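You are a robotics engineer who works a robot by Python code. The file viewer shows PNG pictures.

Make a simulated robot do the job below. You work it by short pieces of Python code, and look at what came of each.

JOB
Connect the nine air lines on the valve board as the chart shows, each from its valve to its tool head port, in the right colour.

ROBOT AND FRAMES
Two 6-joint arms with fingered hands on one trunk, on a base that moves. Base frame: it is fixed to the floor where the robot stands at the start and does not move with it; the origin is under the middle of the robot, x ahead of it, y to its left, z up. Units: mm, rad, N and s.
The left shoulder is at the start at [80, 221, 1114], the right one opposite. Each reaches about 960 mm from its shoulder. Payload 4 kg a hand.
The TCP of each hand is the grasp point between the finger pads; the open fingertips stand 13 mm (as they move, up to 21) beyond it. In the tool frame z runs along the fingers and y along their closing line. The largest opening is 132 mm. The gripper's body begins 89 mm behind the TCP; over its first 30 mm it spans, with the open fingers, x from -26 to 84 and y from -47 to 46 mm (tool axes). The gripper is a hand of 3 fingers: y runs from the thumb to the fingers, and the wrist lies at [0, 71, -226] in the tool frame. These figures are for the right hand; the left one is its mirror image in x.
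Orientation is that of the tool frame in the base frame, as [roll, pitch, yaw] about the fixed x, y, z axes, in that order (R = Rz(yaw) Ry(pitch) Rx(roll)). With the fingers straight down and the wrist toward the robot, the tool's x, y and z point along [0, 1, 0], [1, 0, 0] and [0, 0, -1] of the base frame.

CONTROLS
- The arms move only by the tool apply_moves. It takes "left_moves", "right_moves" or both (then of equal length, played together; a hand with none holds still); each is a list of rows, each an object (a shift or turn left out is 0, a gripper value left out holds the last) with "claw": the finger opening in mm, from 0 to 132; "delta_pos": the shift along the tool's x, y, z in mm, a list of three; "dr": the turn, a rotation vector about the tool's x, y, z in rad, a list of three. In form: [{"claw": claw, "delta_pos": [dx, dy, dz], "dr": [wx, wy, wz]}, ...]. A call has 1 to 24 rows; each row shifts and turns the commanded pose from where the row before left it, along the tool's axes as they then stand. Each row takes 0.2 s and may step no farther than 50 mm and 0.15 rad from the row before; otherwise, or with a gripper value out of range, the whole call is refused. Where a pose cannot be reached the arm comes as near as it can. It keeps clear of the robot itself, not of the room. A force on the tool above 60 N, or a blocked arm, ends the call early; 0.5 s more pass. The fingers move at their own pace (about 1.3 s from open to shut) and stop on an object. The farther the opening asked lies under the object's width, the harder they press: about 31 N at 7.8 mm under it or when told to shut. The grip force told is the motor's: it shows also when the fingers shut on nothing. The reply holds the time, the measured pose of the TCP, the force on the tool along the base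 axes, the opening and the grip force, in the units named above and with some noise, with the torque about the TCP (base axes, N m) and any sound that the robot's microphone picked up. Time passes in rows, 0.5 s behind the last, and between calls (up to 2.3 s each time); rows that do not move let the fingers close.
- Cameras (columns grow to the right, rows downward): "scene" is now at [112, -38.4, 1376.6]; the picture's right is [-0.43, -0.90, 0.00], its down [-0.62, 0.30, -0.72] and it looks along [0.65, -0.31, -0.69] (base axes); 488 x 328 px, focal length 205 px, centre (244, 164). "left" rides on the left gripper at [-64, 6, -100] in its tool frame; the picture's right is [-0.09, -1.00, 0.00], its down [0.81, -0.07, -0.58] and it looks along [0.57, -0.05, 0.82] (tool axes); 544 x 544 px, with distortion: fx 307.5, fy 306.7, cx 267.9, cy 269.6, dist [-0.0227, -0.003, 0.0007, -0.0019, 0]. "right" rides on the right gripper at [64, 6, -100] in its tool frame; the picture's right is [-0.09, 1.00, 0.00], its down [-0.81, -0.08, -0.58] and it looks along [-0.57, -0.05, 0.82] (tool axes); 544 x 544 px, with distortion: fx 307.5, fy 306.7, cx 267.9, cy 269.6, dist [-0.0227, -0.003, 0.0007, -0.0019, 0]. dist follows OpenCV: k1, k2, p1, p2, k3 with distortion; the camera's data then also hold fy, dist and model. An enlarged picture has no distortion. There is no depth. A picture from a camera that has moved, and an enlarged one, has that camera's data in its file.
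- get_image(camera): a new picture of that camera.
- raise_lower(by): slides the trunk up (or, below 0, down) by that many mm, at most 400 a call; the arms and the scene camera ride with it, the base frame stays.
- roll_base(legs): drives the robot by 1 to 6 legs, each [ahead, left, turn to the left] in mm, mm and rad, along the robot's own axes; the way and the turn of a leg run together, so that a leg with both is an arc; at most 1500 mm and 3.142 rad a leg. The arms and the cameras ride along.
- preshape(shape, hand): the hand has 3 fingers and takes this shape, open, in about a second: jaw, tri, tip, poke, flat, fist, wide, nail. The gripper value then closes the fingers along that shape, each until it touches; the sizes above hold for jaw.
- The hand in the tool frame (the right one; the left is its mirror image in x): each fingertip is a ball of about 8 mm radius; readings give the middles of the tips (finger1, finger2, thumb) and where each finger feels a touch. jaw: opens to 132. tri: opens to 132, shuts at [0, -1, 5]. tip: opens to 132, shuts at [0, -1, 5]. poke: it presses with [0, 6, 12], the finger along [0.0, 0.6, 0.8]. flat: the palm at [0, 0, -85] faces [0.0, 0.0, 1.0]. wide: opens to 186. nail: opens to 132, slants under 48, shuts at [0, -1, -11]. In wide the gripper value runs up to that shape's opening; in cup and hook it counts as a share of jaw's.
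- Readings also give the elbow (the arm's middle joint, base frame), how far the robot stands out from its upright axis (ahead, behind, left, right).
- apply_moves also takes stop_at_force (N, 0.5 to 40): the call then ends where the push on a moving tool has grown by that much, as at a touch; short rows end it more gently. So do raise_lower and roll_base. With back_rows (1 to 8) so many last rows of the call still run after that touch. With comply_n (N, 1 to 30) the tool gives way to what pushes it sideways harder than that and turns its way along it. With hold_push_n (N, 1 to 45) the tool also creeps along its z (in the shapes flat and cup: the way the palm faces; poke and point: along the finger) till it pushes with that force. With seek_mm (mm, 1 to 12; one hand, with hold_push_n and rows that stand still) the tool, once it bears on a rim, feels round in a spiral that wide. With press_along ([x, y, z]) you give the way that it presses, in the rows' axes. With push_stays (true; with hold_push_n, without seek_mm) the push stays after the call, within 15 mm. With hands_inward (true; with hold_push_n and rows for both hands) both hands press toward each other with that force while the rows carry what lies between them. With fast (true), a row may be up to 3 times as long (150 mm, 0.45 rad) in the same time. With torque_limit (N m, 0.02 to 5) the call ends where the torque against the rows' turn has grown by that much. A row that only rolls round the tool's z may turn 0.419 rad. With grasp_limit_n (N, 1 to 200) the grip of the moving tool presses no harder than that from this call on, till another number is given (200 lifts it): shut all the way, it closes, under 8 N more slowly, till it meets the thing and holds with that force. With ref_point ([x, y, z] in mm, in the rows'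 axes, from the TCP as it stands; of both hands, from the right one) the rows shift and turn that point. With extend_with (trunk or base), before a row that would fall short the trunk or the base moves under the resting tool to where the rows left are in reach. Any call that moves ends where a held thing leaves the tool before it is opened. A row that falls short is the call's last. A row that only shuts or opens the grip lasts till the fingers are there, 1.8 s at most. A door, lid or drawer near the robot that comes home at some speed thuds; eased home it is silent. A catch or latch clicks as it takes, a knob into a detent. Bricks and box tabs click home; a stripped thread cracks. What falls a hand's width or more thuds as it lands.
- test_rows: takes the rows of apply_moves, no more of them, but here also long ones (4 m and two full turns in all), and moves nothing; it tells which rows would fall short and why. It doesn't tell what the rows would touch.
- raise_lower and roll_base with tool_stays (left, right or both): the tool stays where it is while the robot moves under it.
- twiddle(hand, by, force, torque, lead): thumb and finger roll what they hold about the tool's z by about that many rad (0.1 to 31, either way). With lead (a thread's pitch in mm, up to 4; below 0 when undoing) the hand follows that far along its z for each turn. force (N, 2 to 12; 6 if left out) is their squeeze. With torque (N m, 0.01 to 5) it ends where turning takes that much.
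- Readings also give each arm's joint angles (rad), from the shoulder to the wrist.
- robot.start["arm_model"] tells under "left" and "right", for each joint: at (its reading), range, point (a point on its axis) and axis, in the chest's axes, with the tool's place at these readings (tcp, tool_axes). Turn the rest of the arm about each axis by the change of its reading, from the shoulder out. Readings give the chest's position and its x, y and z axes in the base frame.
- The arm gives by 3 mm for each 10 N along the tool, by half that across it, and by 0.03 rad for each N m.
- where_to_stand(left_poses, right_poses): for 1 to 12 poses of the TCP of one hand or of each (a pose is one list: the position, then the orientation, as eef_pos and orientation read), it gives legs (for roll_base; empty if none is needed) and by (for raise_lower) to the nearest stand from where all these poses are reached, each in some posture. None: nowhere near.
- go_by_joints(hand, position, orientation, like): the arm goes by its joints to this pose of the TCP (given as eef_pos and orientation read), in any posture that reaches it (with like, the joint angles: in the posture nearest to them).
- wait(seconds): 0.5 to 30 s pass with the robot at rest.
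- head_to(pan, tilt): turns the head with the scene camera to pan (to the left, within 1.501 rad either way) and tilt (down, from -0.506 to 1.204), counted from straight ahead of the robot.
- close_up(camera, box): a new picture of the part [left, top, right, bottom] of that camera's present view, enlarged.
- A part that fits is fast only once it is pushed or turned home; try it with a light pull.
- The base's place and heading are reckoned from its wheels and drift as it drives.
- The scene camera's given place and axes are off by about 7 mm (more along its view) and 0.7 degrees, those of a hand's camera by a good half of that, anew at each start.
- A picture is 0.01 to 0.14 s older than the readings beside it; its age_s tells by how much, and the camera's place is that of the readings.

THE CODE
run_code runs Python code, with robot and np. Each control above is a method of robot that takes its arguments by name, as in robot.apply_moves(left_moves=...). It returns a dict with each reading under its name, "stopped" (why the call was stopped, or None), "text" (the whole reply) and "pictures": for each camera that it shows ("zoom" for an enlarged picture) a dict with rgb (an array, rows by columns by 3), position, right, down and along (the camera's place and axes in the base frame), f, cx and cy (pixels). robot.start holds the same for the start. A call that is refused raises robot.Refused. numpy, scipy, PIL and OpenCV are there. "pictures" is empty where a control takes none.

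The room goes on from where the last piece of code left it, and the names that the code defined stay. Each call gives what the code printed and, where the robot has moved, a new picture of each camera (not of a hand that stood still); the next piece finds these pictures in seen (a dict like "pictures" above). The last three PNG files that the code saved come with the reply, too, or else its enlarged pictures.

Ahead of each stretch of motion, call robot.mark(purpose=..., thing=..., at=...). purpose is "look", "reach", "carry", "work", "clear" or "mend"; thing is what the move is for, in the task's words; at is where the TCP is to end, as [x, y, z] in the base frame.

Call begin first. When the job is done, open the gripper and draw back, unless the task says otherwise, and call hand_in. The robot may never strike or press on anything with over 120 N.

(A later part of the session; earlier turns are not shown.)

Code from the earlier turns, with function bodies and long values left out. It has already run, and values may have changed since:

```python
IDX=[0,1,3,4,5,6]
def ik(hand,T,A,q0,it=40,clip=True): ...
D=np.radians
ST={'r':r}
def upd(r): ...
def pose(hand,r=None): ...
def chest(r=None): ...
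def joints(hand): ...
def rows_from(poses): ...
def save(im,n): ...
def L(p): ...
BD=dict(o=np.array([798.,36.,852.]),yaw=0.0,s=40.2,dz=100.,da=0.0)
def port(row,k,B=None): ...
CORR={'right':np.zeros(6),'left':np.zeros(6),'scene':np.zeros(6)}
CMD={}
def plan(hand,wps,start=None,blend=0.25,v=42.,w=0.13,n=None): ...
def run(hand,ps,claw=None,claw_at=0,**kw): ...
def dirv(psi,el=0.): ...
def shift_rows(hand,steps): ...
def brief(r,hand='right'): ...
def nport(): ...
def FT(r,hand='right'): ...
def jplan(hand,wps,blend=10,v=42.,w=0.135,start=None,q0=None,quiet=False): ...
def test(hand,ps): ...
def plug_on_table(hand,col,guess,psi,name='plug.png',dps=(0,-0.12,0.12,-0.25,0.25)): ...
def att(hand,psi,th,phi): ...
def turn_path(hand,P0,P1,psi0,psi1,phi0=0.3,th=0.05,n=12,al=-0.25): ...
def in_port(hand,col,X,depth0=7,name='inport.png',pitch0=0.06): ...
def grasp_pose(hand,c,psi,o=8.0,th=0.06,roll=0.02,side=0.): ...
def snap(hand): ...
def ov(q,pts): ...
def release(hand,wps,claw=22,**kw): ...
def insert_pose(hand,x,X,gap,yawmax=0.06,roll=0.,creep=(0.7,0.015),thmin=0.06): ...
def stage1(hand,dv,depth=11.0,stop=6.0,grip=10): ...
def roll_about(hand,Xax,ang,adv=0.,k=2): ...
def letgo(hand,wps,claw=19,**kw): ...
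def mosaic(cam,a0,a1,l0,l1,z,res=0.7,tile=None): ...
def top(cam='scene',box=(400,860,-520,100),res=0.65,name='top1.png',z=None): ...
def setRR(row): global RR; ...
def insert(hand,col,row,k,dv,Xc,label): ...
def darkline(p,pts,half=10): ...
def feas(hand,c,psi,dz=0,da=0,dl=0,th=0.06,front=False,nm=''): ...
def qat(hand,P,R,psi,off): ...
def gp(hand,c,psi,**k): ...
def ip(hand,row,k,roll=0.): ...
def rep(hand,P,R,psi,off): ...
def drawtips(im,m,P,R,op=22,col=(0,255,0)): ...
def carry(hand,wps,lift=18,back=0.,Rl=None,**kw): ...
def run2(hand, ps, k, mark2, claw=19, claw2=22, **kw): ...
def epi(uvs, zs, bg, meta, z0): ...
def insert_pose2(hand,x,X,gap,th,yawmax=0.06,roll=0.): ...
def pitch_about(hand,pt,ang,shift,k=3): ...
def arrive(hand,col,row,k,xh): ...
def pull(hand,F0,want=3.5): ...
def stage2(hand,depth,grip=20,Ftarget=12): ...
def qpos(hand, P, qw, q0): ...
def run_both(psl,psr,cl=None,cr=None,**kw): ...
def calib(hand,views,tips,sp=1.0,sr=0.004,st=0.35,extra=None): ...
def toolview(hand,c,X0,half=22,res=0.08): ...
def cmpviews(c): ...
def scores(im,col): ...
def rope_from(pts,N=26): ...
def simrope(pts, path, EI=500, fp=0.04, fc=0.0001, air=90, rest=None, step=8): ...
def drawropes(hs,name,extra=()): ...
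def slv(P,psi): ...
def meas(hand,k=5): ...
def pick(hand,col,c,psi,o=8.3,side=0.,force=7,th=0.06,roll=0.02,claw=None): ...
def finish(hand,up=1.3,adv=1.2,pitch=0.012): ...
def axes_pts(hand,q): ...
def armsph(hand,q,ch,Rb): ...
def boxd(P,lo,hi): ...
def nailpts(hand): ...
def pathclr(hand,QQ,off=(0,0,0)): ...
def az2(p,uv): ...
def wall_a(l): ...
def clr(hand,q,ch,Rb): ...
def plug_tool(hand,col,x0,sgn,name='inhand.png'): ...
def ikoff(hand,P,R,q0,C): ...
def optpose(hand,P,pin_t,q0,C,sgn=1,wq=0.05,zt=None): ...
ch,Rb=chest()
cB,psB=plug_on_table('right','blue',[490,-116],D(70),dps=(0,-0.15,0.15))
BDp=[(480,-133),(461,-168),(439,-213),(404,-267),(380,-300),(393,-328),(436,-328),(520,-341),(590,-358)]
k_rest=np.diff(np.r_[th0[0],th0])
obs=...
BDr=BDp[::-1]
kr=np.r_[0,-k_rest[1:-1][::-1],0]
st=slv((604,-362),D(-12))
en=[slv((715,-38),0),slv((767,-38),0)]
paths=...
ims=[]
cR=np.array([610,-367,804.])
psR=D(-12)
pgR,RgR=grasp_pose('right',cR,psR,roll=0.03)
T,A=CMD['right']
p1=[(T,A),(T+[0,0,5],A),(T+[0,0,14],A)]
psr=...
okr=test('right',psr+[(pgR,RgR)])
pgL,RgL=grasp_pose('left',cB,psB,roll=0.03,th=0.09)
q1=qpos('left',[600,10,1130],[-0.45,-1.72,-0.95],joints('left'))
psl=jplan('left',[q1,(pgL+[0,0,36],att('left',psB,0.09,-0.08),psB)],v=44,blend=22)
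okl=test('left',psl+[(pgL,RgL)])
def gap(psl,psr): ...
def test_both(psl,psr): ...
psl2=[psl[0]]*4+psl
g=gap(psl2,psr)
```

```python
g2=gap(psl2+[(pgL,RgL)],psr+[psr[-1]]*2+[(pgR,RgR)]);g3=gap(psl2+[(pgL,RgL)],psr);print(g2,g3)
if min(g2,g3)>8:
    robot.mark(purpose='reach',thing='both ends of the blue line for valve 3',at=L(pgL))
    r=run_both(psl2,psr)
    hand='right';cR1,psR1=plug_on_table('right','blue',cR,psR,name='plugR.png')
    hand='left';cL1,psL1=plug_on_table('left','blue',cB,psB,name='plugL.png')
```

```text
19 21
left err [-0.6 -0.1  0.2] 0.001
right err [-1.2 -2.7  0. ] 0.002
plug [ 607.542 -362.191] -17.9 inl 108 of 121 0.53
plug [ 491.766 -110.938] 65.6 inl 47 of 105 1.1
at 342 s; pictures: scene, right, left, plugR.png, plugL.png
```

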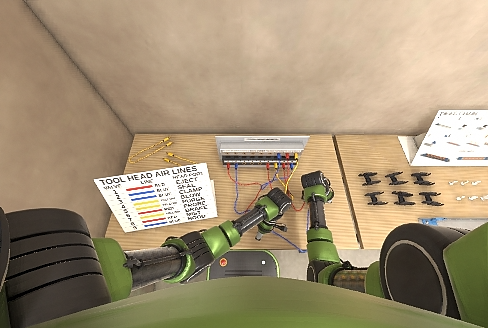

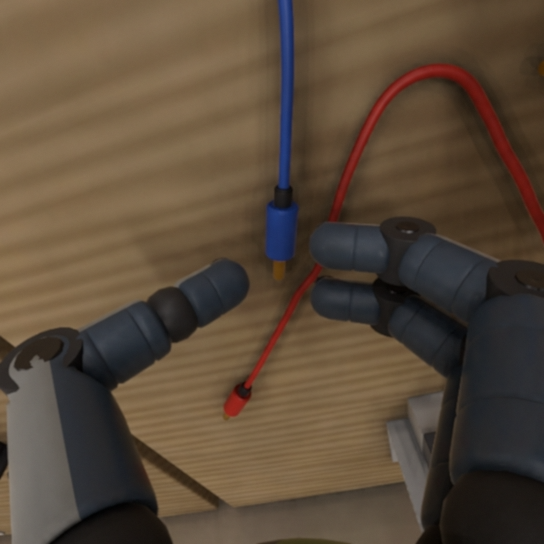

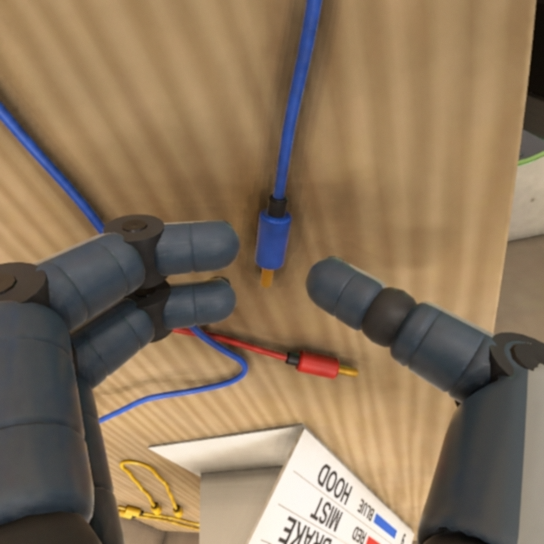

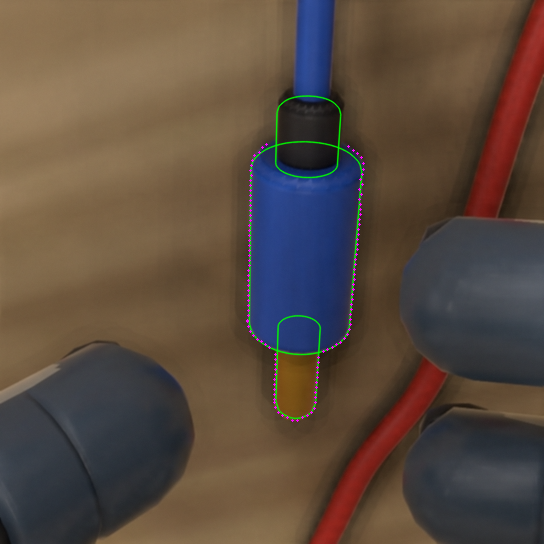

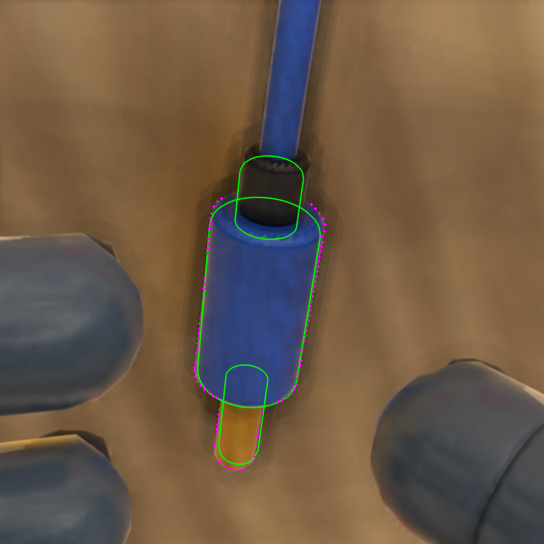

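```python
hand='right';CMD['right']=(CMD['right'][0]+[0,0,-1.5],CMD['right'][1])
HR=pick('right','blue',cR1+[-1.0,0.3,0],psR1,side=0.0,claw=19,roll=0.03);save(snap('right'),'a.png')
hand='left';CMD['left']=(CMD['left'][0]+[0,0,-1.5],CMD['left'][1])
HL=pick('left','blue',cL1-dirv(psL1)*2.5,psL1,side=0.0,th=0.09,roll=0.03)
```

```text
in hand [-6.7 -1.  -3.3] yaw -0.8 el 3.4 tip [-34.7  -1.4  -1.6] inl 151 of 152 0.24
down 798.7 [None, None, [4.8, -17.3, -1.6]] [0.039 0.302 1.26 ]
in hand [-8.3 -1.9 -5.8] yaw -0.7 el 3.4 tip [-36.2  -2.2  -4.1] inl 156 of 162 0.39
shut 8.2 6.7 [[12.3, 11.4, -10.8], [-12.1, 13.0, -11.3], [-0.1, -11.4, -12.2]] [[11.8, 4.7, -9.8], [-10.8, 7.0, -10.2], [0.2, -4.7, -9.9]] 798.4
in hand [-7.9  1.  -6.1] yaw -3.3 el 3.4 tip [-35.8  -0.6  -4.4] inl 124 of 150 0.37
in hand [ 6.8 -0.5 -3.4] yaw 0.7 el 5.1 tip [34.7 -0.2 -0.9] inl 112 of 132 0.44
down 800.8 [None, None, [-4.8, -19.3, -0.6]] [ 0.045 -0.268  0.4  ]
in hand [ 8.5 -0.6 -7.1] yaw 0.6 el 5.1 tip [36.4 -0.3 -4.6] inl 101 of 124 0.62
shut 8.3 7.1 [[-11.9, 11.2, -10.9], [11.7, 12.1, -11.0], [0.5, -11.9, -13.5]] [[-11.2, 5.7, -9.8], [11.4, 6.9, -9.6], [-0.7, -6.3, -9.9]] 798.6
in hand [ 9.3  0.6 -6.6] yaw -3.8 el 5.1 tip [37.1 -1.3 -4.1] inl 100 of 122 0.44
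at 350 s; pictures: scene, right, left, a.png, inhand0.png, inhand.png
```

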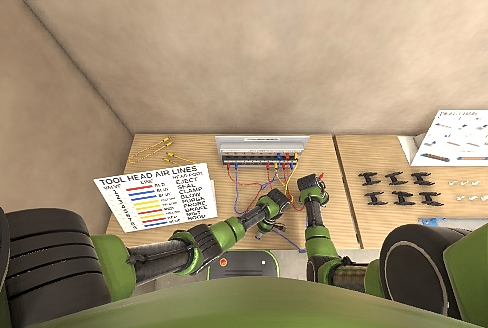

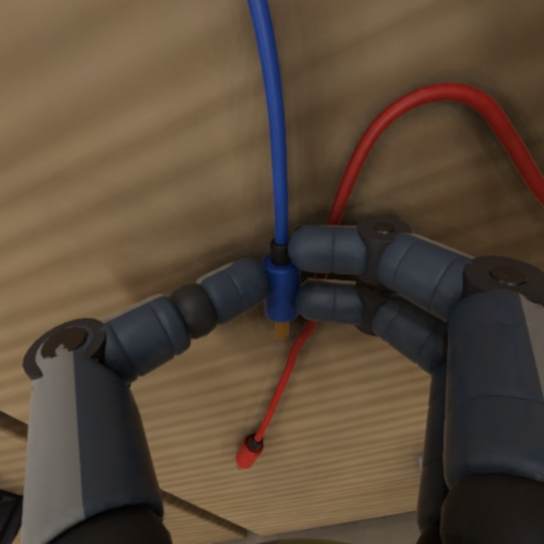

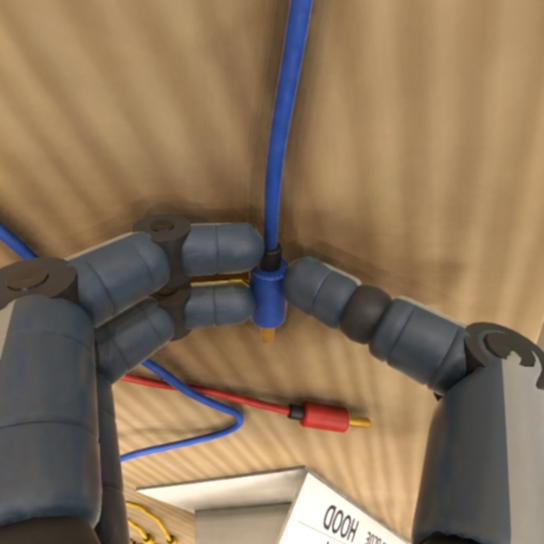

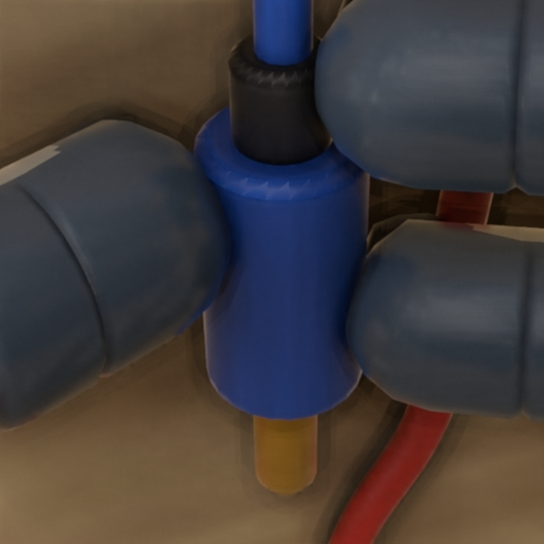

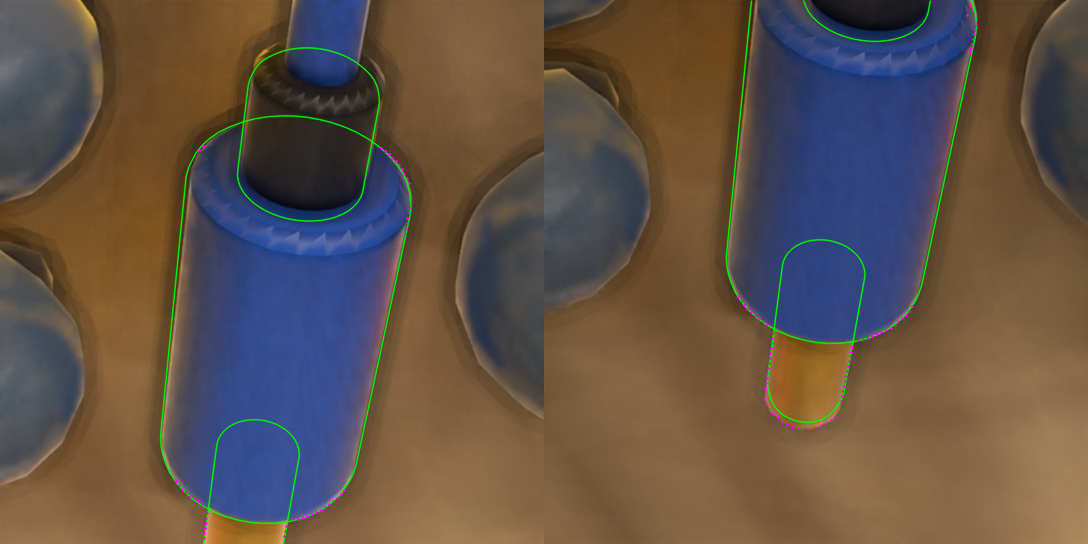

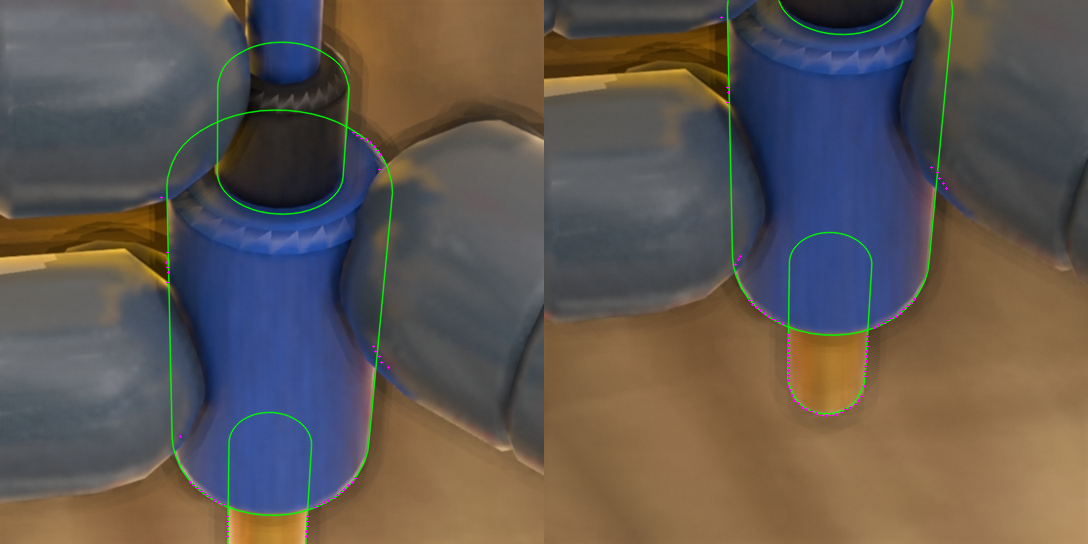

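```python
hand='left'
pi_,Ri=insert_pose(hand,HL[0],port(0,3),14.0,roll=-0.11,creep=(0.4,0),yawmax=0.07)
psl=carry('left',[([560,-75,848],att('left',D(32),0.10,-0.16),D(32)),([660,-45,858],att('left',D(4),0.09,-0.12),D(4)),(pi_+[-18,0,13],Ri),(pi_,Ri)],Rl=att('left',psL1,0.09,-0.08),v=28,w=0.1,blend=9);print(pathclr('left',ST['info']['QQ'][::6]))
psr=carry('right',[([548,-345,850],att('right',D(-28),0.08,0.16),D(-28)),([512,-262,868],att('right',D(-45),0.10,0.30),D(-45))],v=17,w=0.06,blend=9)
print(len(psl),len(psr),gap(psl,psr))
if test_both(psl,psr) and test('left',psl+[(pi_+[35,0,0],Ri)]) is not None:
    robot.mark(purpose='carry',thing='blue line to valve 3',at=L(pi_))
    r=run_both(psl,psr);print(r['left_touch'],r['right_touch'])
    setRR(0); xh,ch_,dh,dv,Xc=arrive(hand,'blue',0,3,HL[0])
```

```text
rows 16 margin 0.07 err 0.1 arm {'wall': 245, 'board': 30, 'chart': 105, 'table': 117} hand {'table': 4, 'wall': 250, 'chart': 84, 'board': 31} end q [-0.55  0.44  0.82 -0.55 -1.51 -0.92]
{'board': 26, 'wall': 238, 'chart': 71}
rows 12 margin 0.29 err 0.1 arm {'wall': 360, 'board': 145, 'chart': 353, 'table': 117} hand {'table': 2, 'wall': 380, 'chart': 314, 'board': 161} end q [-0.08 -0.43  1.89 -0.32 -1.71 -0.66]
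19 15 14
every row is in reach
left fingertips at the last pose, as now bent (base frame): [[687.0, -245.0, 852.0], [710.0, -253.0, 855.0], [706.0, -227.0, 853.0]]
right fingertips at the last pose, as now bent (base frame): [[422.0, -378.0, 882.0], [434.0, -398.0, 884.0], [407.0, -399.0, 877.0]]
every row is in reach
left err [ 0.8 -1.2  0.1] 0.004
right err [ 1.2 -1.5  1.1] 0.007
[[-11.4, 5.5, -8.9], [11.6, 7.9, -8.8], [-0.2, -5.5, -9.0]] [[12.5, 6.0, -10.4], [-10.6, 6.8, -9.7], [-0.6, -4.7, -10.3]]
in hand [ 9.3  0.5 -6. ] yaw -4.9 el 3.4 tip [37.2 -1.8 -4.4] inl 116 of 157 0.7
ring off [ 0.  -2.5 -0.7] r 9.579 cov 0.92 range diff -2.4
port - tip [13.  -2.9 -0.6] port [789.7 -40.2 847.2]
world pitch 1.5 yaw 2.0
at 355 s; pictures: scene, right, left, inhand.png, look.png
```

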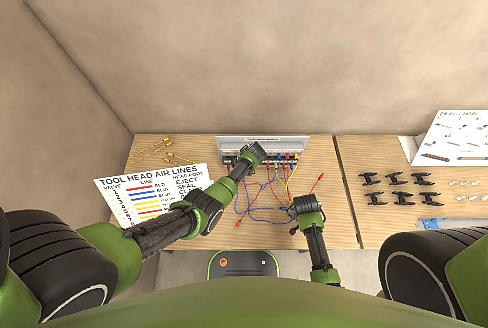

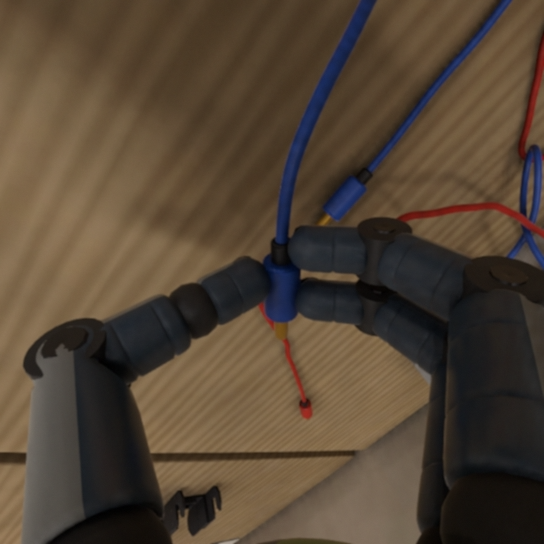

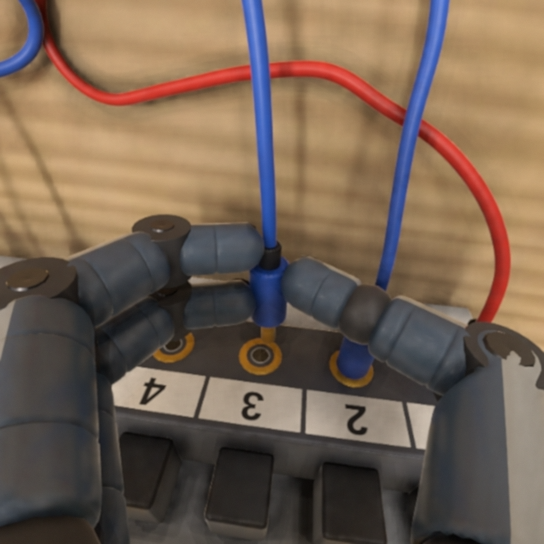

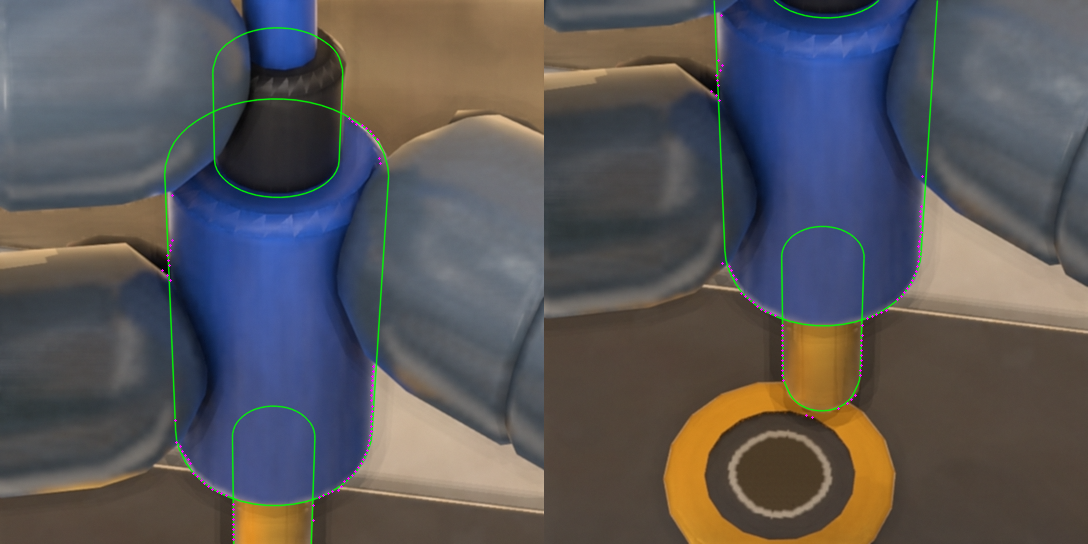

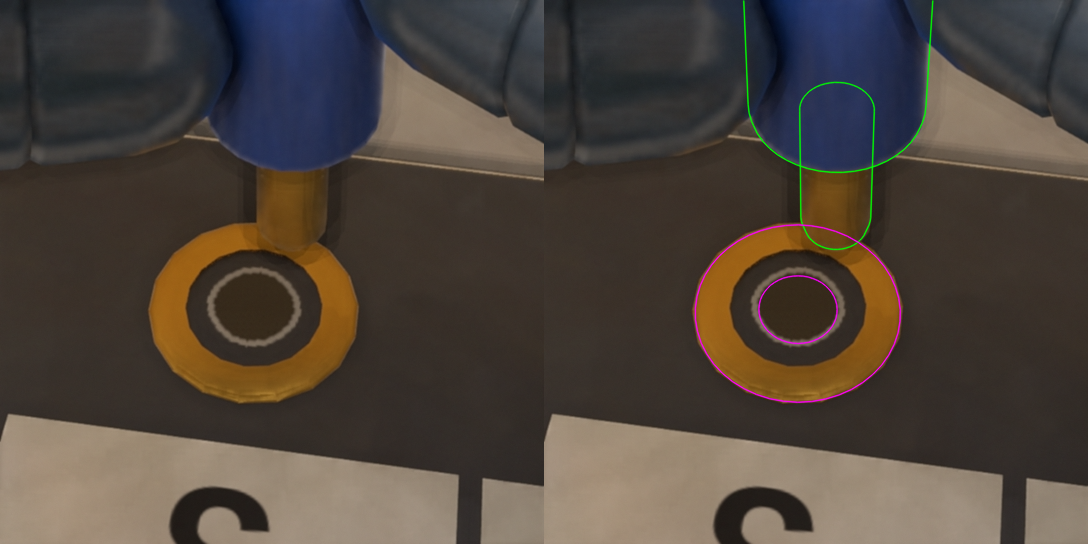

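```python
def insert(hand,col,row,k,dv,Xc,label):
    setRR(row);n=nport()
    robot.mark(purpose='work',thing=label,at=L(Xc+[-21,0,-6]))
    r=stage1(hand,dv,depth=12.0,stop=8.0);x,X1=in_port(hand,col,Xc,depth0=float(np.clip(ST['depth']+0.5,2,12)),pitch0=0.0)
    dep=0.5*(x[0]+ST['depth']+0.5)
    if not(x[0]>5.5 and ST['depth']>4.5): print('not in far enough');return False
    r=stage2(hand,dep)
    F=FT(r,hand)[0]
    if not ST['snap'] and not r['stopped'] and -F@n<17 and F[2]>1.5: r=finish(hand,up=min(2.0,F[2]*0.5),adv=1.0)
    s1=snap(hand)
    if not ST['snap']: save(s1,'snap.png');return False
    r=pull(hand,max(0,-FT(r,hand)[0]@n),want=4.5);s2=snap(hand);save(np.concatenate([s1,s2],1),'snap.png')
    return True
ok=insert(hand,'blue',0,3,dv+[0,0,0.7],Xc,'blue line into valve 3');print(ok)
top('scene',(400,900,-480,120),0.62,'top1.png',z=806)
```

```text
stopped in row 8 (left hand): the held thing left the tool; 
F (array([ 0.729,  0.727, -0.4  ]), array([ 0.003, -0.01 ,  0.02 ])) grip 0.0 7.1 None depth by arm 3.1 None
ring (array([789.8, -40.9, 847.9]), 0.86) depth 3.6 yaw,pitch [0. 0.] [0. 0.] inl 0 0
not in far enough
False
at 357 s; pictures: scene, left, inport.png, top1.png
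```

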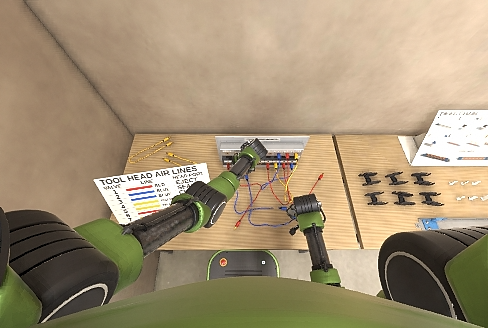

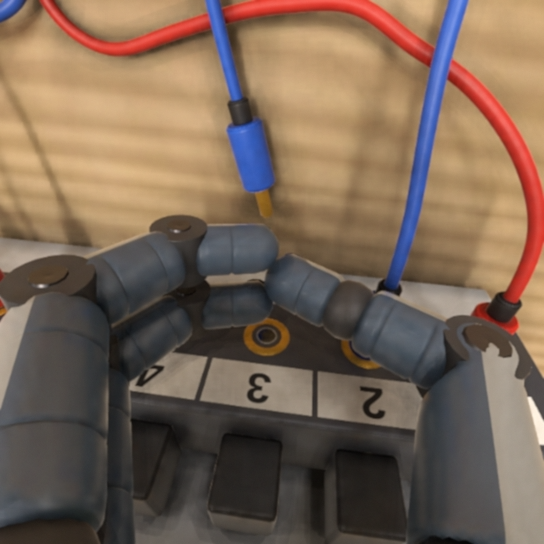

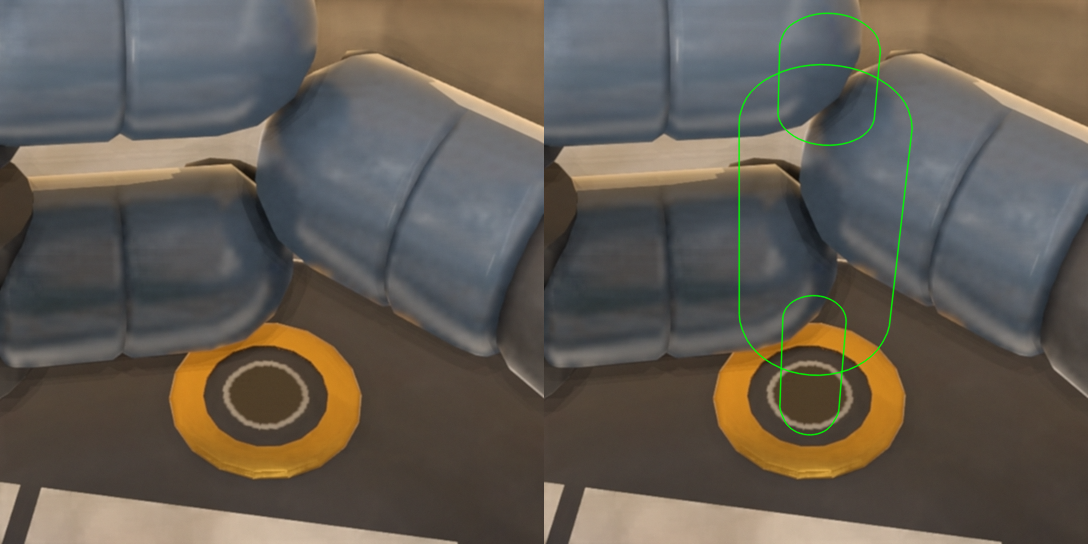

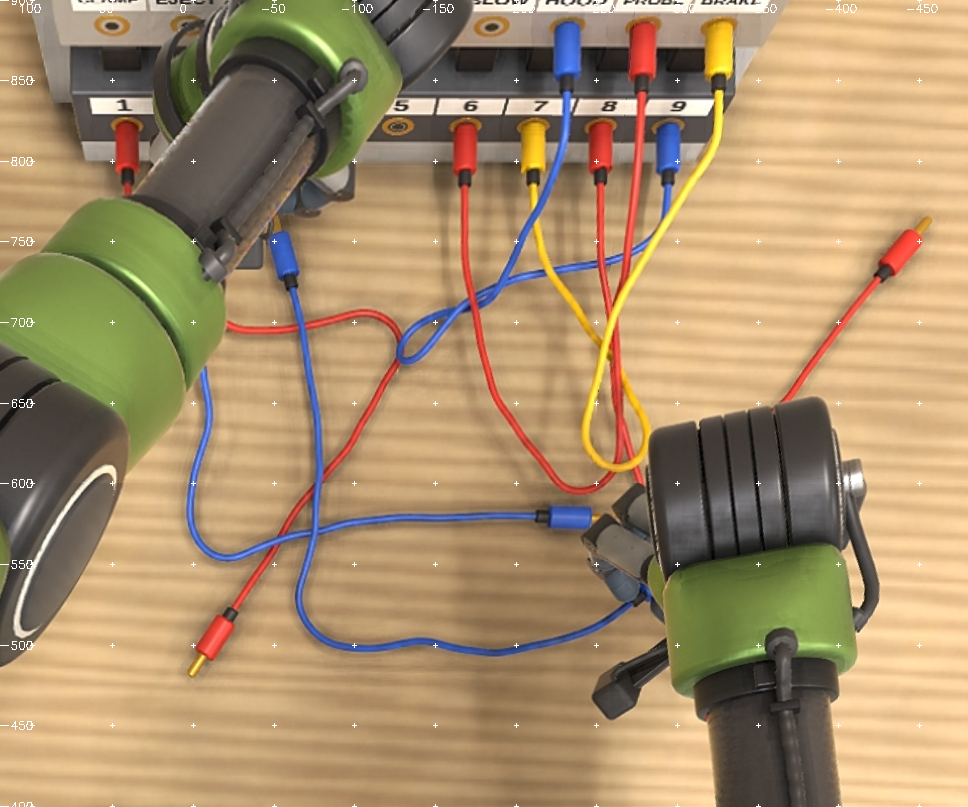

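```python
hand='left';print(pose(hand)[0],CMD[hand][0])
c1,psi1=plug_on_table('left','blue',[735,-55],D(12))
pg,Rg=grasp_pose(hand,c1,psi1,roll=-0.01)
robot.mark(purpose='mend',thing='dropped blue plug for valve 3',at=L(pg))
ps=plan(hand,[(pg+[2,0,40],Rg),(pg+[0,0,30],Rg)],v=14,blend=0.3)
if test(hand,ps+[(pg,Rg)]):
    r=run(hand,ps,claw=21);brief(r,hand)
    c1,psi1=plug_on_table('left','blue',c1,psi1)
```

```text
[756.296 -40.831 840.1  ] [756.184 -41.218 839.909]
plug [732.072 -54.583] 15.6 inl 122 of 143 0.74
left hand would fall short: row 5, 6 (row 5: the arm is stretched; short by 5.0 mm and 0.035 rad; the last pose is in reach with the trunk moved by -50.0 mm; with extend_with the robot looks for a place from which the rows are in reach)
at 357 s; pictures: scene, plug.png
```

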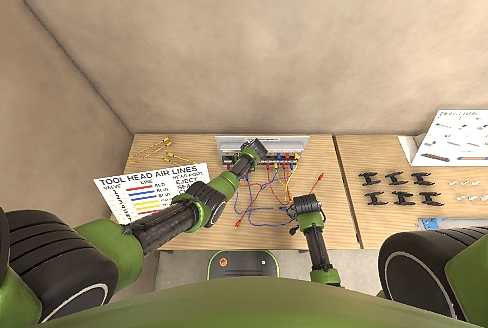

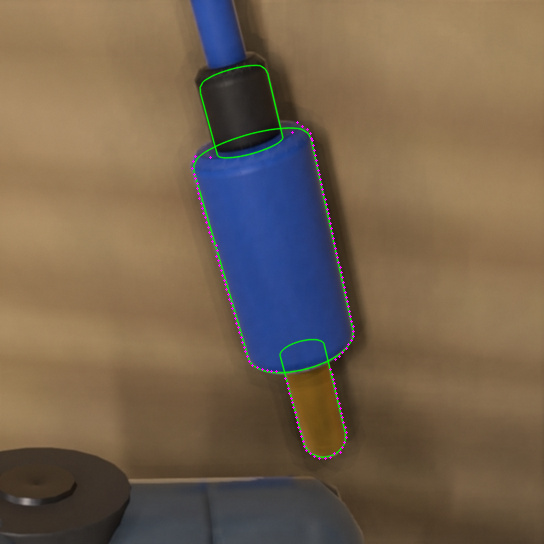

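```python
b0={h:pose(h)[0] for h in('left','right')}
r=upd(robot.raise_lower(by=-42,tool_stays='both'));print(r['stopped'],chest()[0],{h:(pose(h)[0]-b0[h]).round(1) for h in b0},{h:(pose(h)[0]-CMD[h][0]).round(1) for h in b0},r['right_touch'])
ps=plan(hand,[(pg+[2,0,40],Rg),(pg+[0,0,30],Rg)],v=14,blend=0.3)
if test(hand,ps+[(pg,Rg)]):
    r=run(hand,ps,claw=21);brief(r,hand);print(pose(hand)[0]-CMD[hand][0])
    c1,psi1=plug_on_table('left','blue',c1,psi1)
```

```text
None [ 206.371  -42.067 1494.7  ] {'left': array([ 0. , -0.5,  0.3]), 'right': array([-1.7, -0.5,  0.1])} {'left': array([ 0.2, -0.1,  0.5]), 'right': array([-0.5, -2. ,  1.2])} [[11.5, 5.3, -9.3], [-11.3, 6.8, -10.8], [0.6, -4.5, -9.7]]
every row is in reach
clock: 359.7
left_wrist_force: [-0.4, 0.2, 0.0]
left_ft_torque: [-0.01, -0.01, 0.01]
left_grip_width: 20.8
left_gripper_force: 0.1
left_fingertips: [[-11.6, 17.7, -11.0], [12.2, 18.5, -10.5], [0.1, -19.6, -11.8]]
left_joint angles: [-0.607, 0.546, 0.0, 0.719, -0.476, -1.791, -0.646]
[-1.087 -1.141  0.9  ]
plug [733.332 -52.654] 15.2 inl 111 of 117 0.58
at 360 s; pictures: scene, left, plug.png
```

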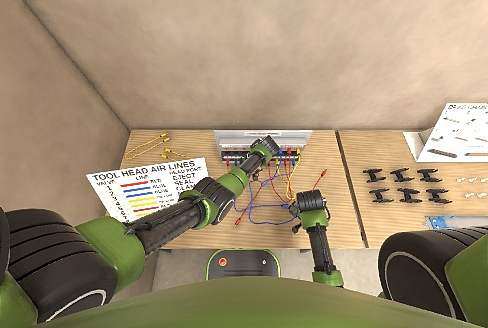

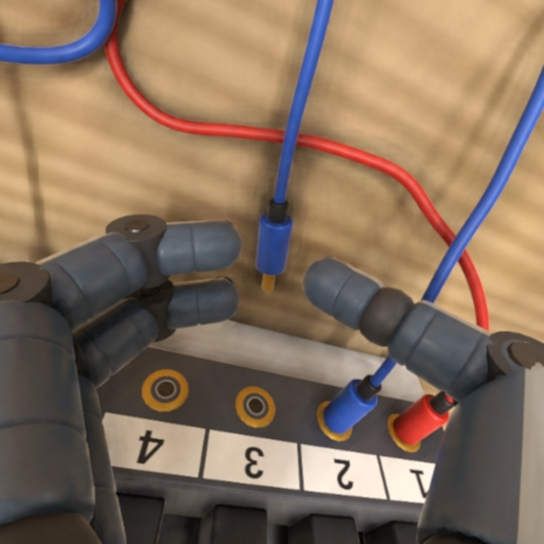

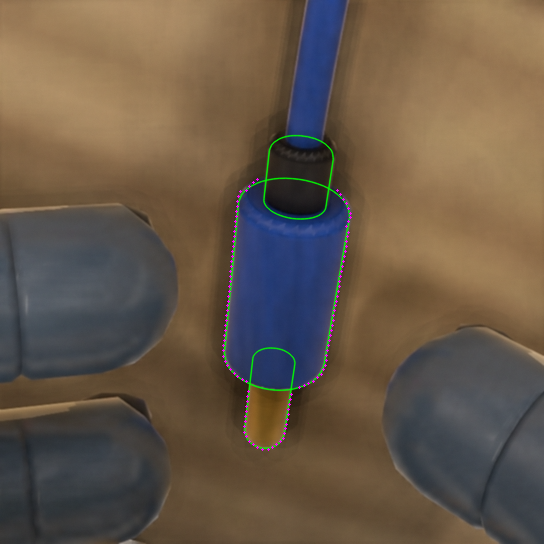

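```python
CORR['left'][5]=8.6
c1,psi1=plug_on_table('left','blue',c1,psi1)
HL=pick('left','blue',c1,psi1,o=7.8,side=0.0,th=0.055,roll=-0.012)
```

```text
plug [733.301 -52.715] 15.7 inl 114 of 119 0.64
in hand [ 7.1 -0.1 -2.4] yaw 0.4 el 3.1 tip [35.1  0.1 -0.9] inl 103 of 111 0.43
down 799.5 [None, None, [-5.4, -18.2, -1.2]] [ 0.217 -0.105  0.84 ]
in hand [ 6.5  0.1 -5.8] yaw 0.4 el 3.1 tip [34.5  0.3 -4.2] inl 106 of 112 0.32
shut 7.3 7.2 [[-12.2, 10.6, -10.3], [13.0, 12.0, -10.6], [-0.2, -13.1, -12.0]] [[-9.1, 5.9, -9.6], [11.1, 5.5, -9.6], [-1.1, -6.8, -9.1]] 799.2
in hand [ 6.2  0.2 -6.1] yaw -3.9 el 3.1 tip [34.1 -1.7 -4.5] inl 89 of 104 0.38
at 364 s; pictures: scene, left, plug.png, inhand0.png, inhand.png
```

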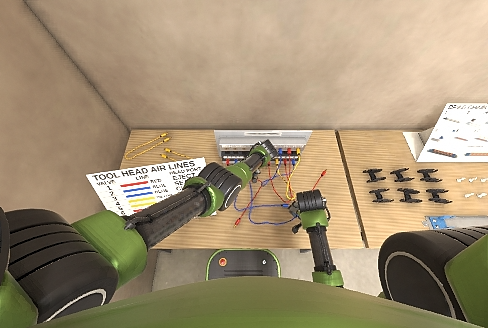

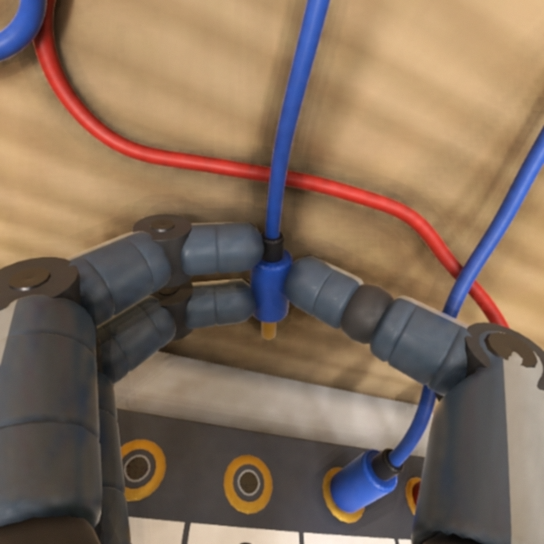

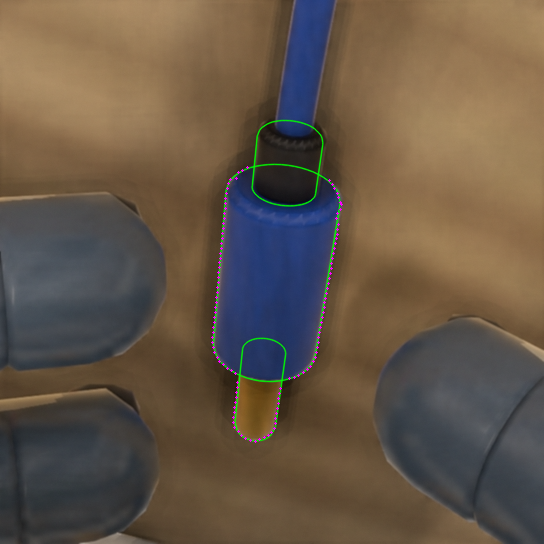

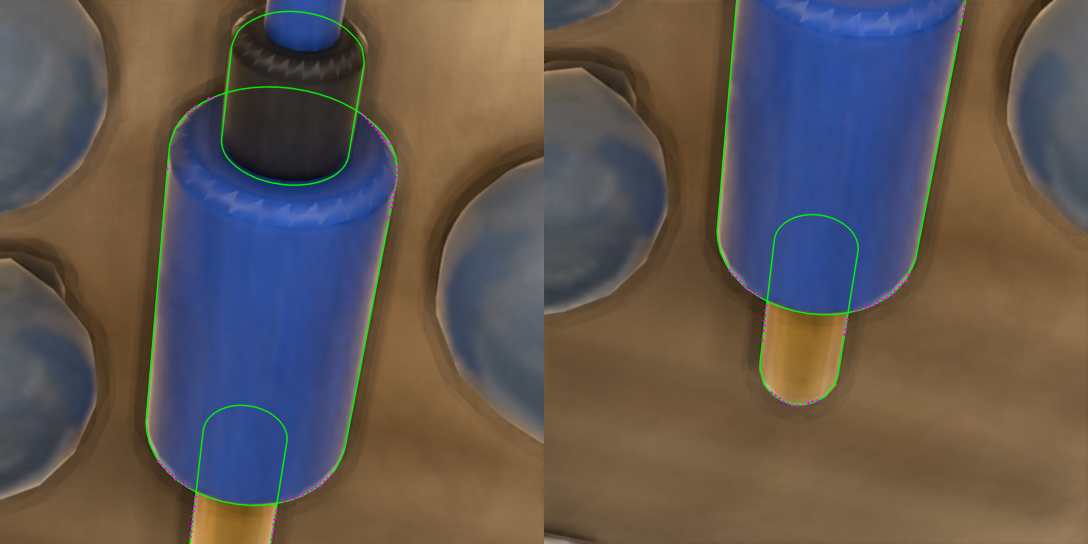

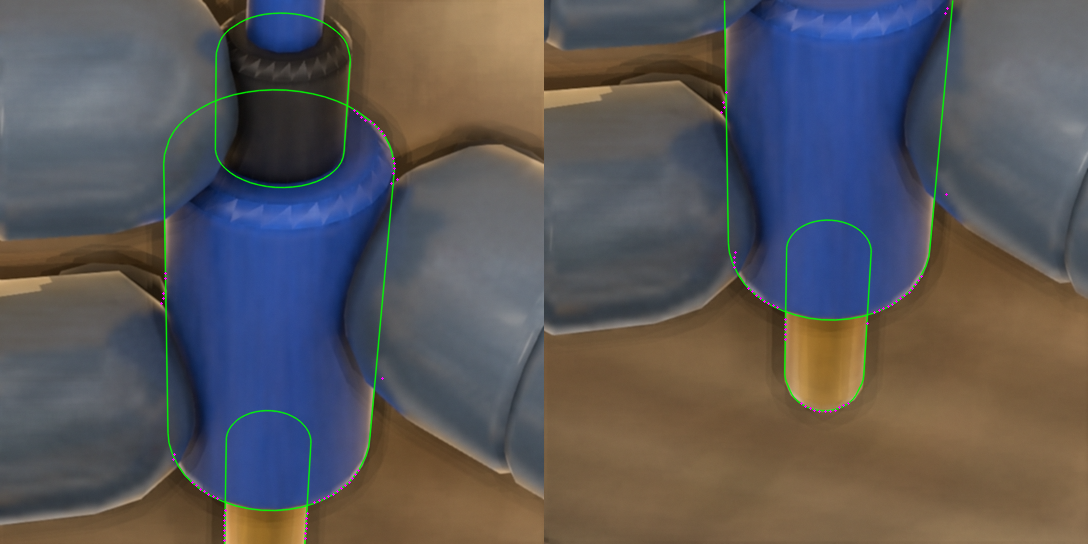

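```python
BD['o']=BD['o']+[0,-2.0,0]
pi_,Ri=insert_pose(hand,HL[0],port(0,3),12.0,roll=-0.03,creep=(0.3,0),yawmax=0.07,thmin=0.065)
T,A=CMD[hand]
ps=[(T,A),(T+[0,0,4],A),(T+[0,0,11],A)];ps+=plan(hand,[(pi_+[-10,-3,-2],Ri),(pi_,Ri)],start=ps[-1],v=14,w=0.08,blend=0.3)[1:]
if test(hand,ps+[(pi_+[34,0,0],Ri)]):
    robot.mark(purpose='carry',thing='blue line to valve 3',at=L(pi_))
    r=run(hand,ps);brief(r,hand)
    setRR(0); xh,ch_,dh,dv,Xc=arrive(hand,'blue',0,3,HL[0])
```

```text
every row is in reach
clock: 365.9
left_wrist_force: [-0.1, -0.4, -0.3]
left_ft_torque: [-0.01, 0.0, 0.05]
left_grip_width: 7.2
left_gripper_force: 6.8
left_fingertips: [[-12.2, 10.6, -10.3], [13.0, 12.0, -10.6], [-0.2, -13.1, -12.0]]
left_touch: [[-9.0, 6.2, -9.5], [10.9, 5.4, -10.1], [-0.7, -7.1, -9.8]]
left_joint angles: [-0.571, 0.438, 0.0, 0.944, -0.6, -1.684, -0.993]
in hand [ 6.2  0.3 -5.8] yaw -4.6 el 2.5 tip [34.1 -1.9 -4.5] inl 128 of 158 0.86
ring off [ 0.  -0.8 -0.1] r 9.306 cov 0.92 range diff 1.7
port - tip [12.7 -0.9 -0.9] port [791.4 -40.5 846.6]
world pitch 1.2 yaw 1.5
at 366 s; pictures: scene, left, inhand.png, look.png
```

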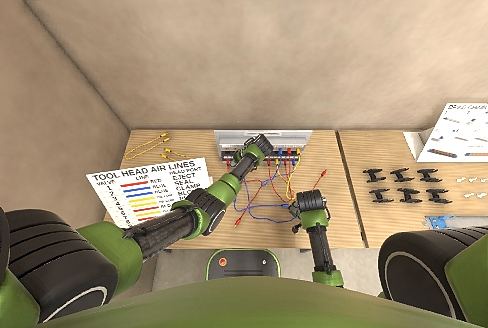

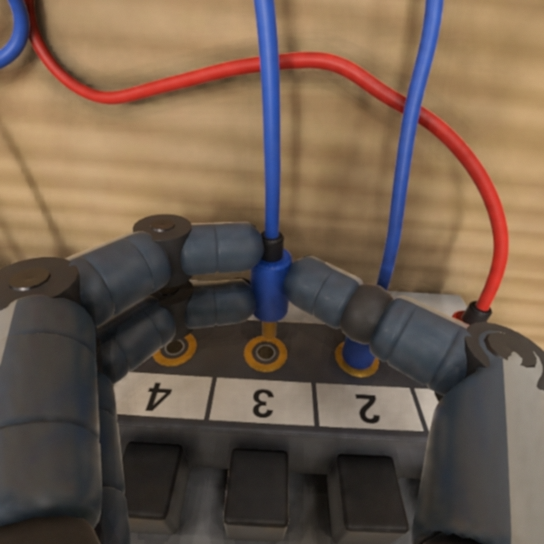

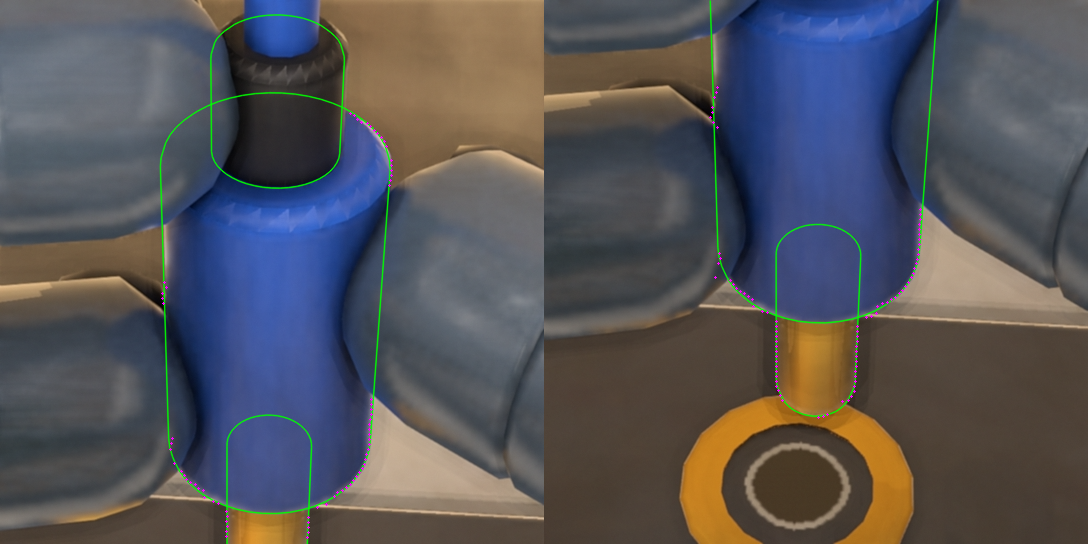

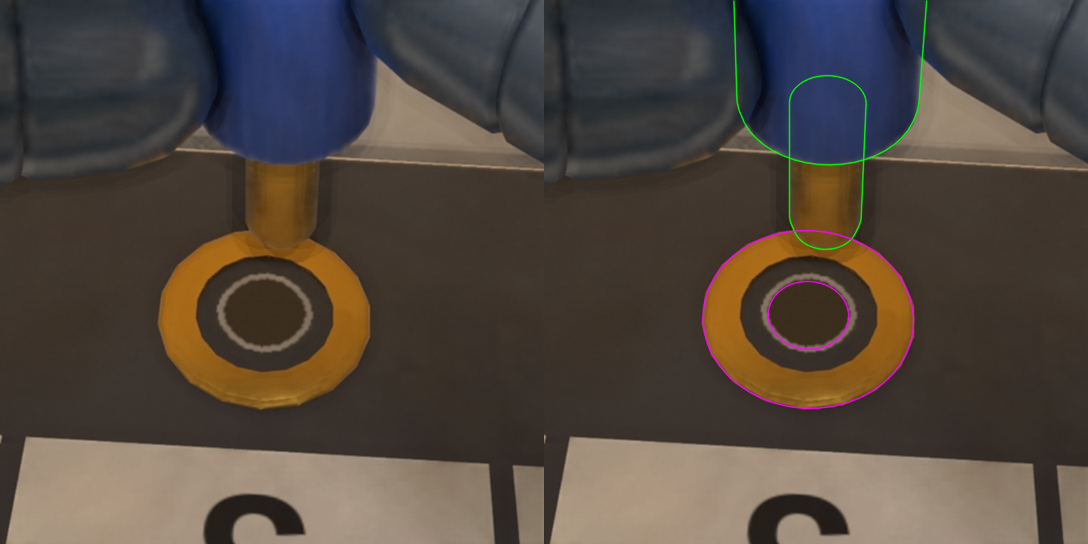

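```python
def enter(hand,dv,depth=4.5,stop=2.5):
    n=nport();T,A=CMD[hand];gap=dv@n;lat=dv-n*gap
    k=max(3,int(np.ceil((gap-1.5)/3.5)));wts=np.r_[0.6,0.4,np.zeros(k-2)];m=int(np.ceil((depth+1.5)/1.2))
    steps=[lat*wts[i]+n*(gap-1.5)/k for i in range(k)]+[n*(depth+1.5)/m]*m
    r=upd(robot.apply_moves(**{hand+'_moves':shift_rows(hand,steps)},stop_at_force=stop,grasp_limit_n=8))
    full=T+np.sum(steps,0);mm=pose(hand)[0]
    CMD[hand]=(full+n*((mm-full)@n),A) if r['stopped'] else (full,A)
    ST['face']=T@n+gap;ST['depth']=CMD[hand][0]@n-ST['face']
    print('enter:',r['stopped'] and r['stopped'][:70],'F',FT(r,hand),'grip',r[hand+'_grip_width'],r.get(hand+'_touch'),'depth',round(ST['depth'],1))
    return r
def stage1b(hand,depth=12.0,stop=7.0,grip=10):
    n=nport();T,A=CMD[hand];go=depth-ST['depth'];k=int(np.ceil(go/1.9));F=FT(ST['r'],hand)[0]
    fix=np.array([0,np.clip(F[1]*0.25,-0.6,0.6)*(abs(F[1])>1.2),np.clip(F[2]*0.3,-0.8,0.8)*(abs(F[2])>1.2)])
    steps=[n*go/k+fix*(i==0)+np.array([0,0,0.6/k]) for i in range(k)]
    r=upd(robot.apply_moves(**{hand+'_moves':shift_rows(hand,steps)},stop_at_force=stop,grasp_limit_n=grip))
    full=T+np.sum(steps,0);m=pose(hand)[0]
    CMD[hand]=(full+n*((m-full)@n),A) if r['stopped'] else (full,A);ST['depth']=m@n-ST['face']
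    print('in:',r['stopped'] and r['stopped'][:70],'F',FT(r,hand),'grip',r[hand+'_grip_width'],r[hand+'_gripper_force'],r.get(hand+'_touch'),'depth by arm',round(ST['depth'],1))
    return r
def home(hand,col,Xc):
    n=nport();r=stage1b(hand);x,X1=in_port(hand,col,Xc,depth0=float(np.clip(ST['depth']+0.5,2,12)),pitch0=0.0)
    dep=0.5*(x[0]+ST['depth']+0.5)
    if not(x[0]>5.5 and ST['depth']>4.5 and r[hand+'_grip_width']>3): print('not in far enough');return False
    r=stage2(hand,dep);F=FT(r,hand)[0]
    if not ST['snap'] and not r['stopped'] and -F@n<17 and F[2]>1.5: r=finish(hand,up=min(2.0,F[2]*0.5),adv=1.0)
    s1=snap(hand)
    if not ST['snap']: save(s1,'snap.png');return False
    r=pull(hand,max(0,-FT(r,hand)[0]@n),want=4.5);s2=snap(hand);save(np.concatenate([s1,s2],1),'snap.png')
    return True
def insert(hand,col,row,k,dv,Xc,label):
    setRR(row);n=nport();robot.mark(purpose='work',thing=label,at=L(Xc+[-21,0,-6]))
    r=enter(hand,dv)
    if r['stopped'] or -FT(r,hand)[0]@n>2.8:
        in_port(hand,col,Xc,depth0=float(np.clip(ST['depth'],1,12)),pitch0=0.02);save(snap(hand),'snap.png');return False
    return home(hand,col,Xc)
ok=insert(hand,'blue',0,3,dv+[0,0,0.2],Xc,'blue line into valve 3');print(ok)
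```

```text
enter: stopped in row 9 (left hand): the force on the tool changed by as much F (array([-0.907, -0.466,  0.3  ]), array([ 0.008, -0.029,  0.   ])) grip 7.3 [[-9.3, 5.5, -10.0], [11.4, 6.6, -10.0], [-0.6, -5.8, -10.2]] depth 2.0
ring (array([790.8, -40.6, 846.1]), 0.78) depth 3.5 yaw,pitch [0.6 1.7] [-0.1  0.2] inl 49 61
False
at 369 s; pictures: scene, left, inport.png, snap.png
```

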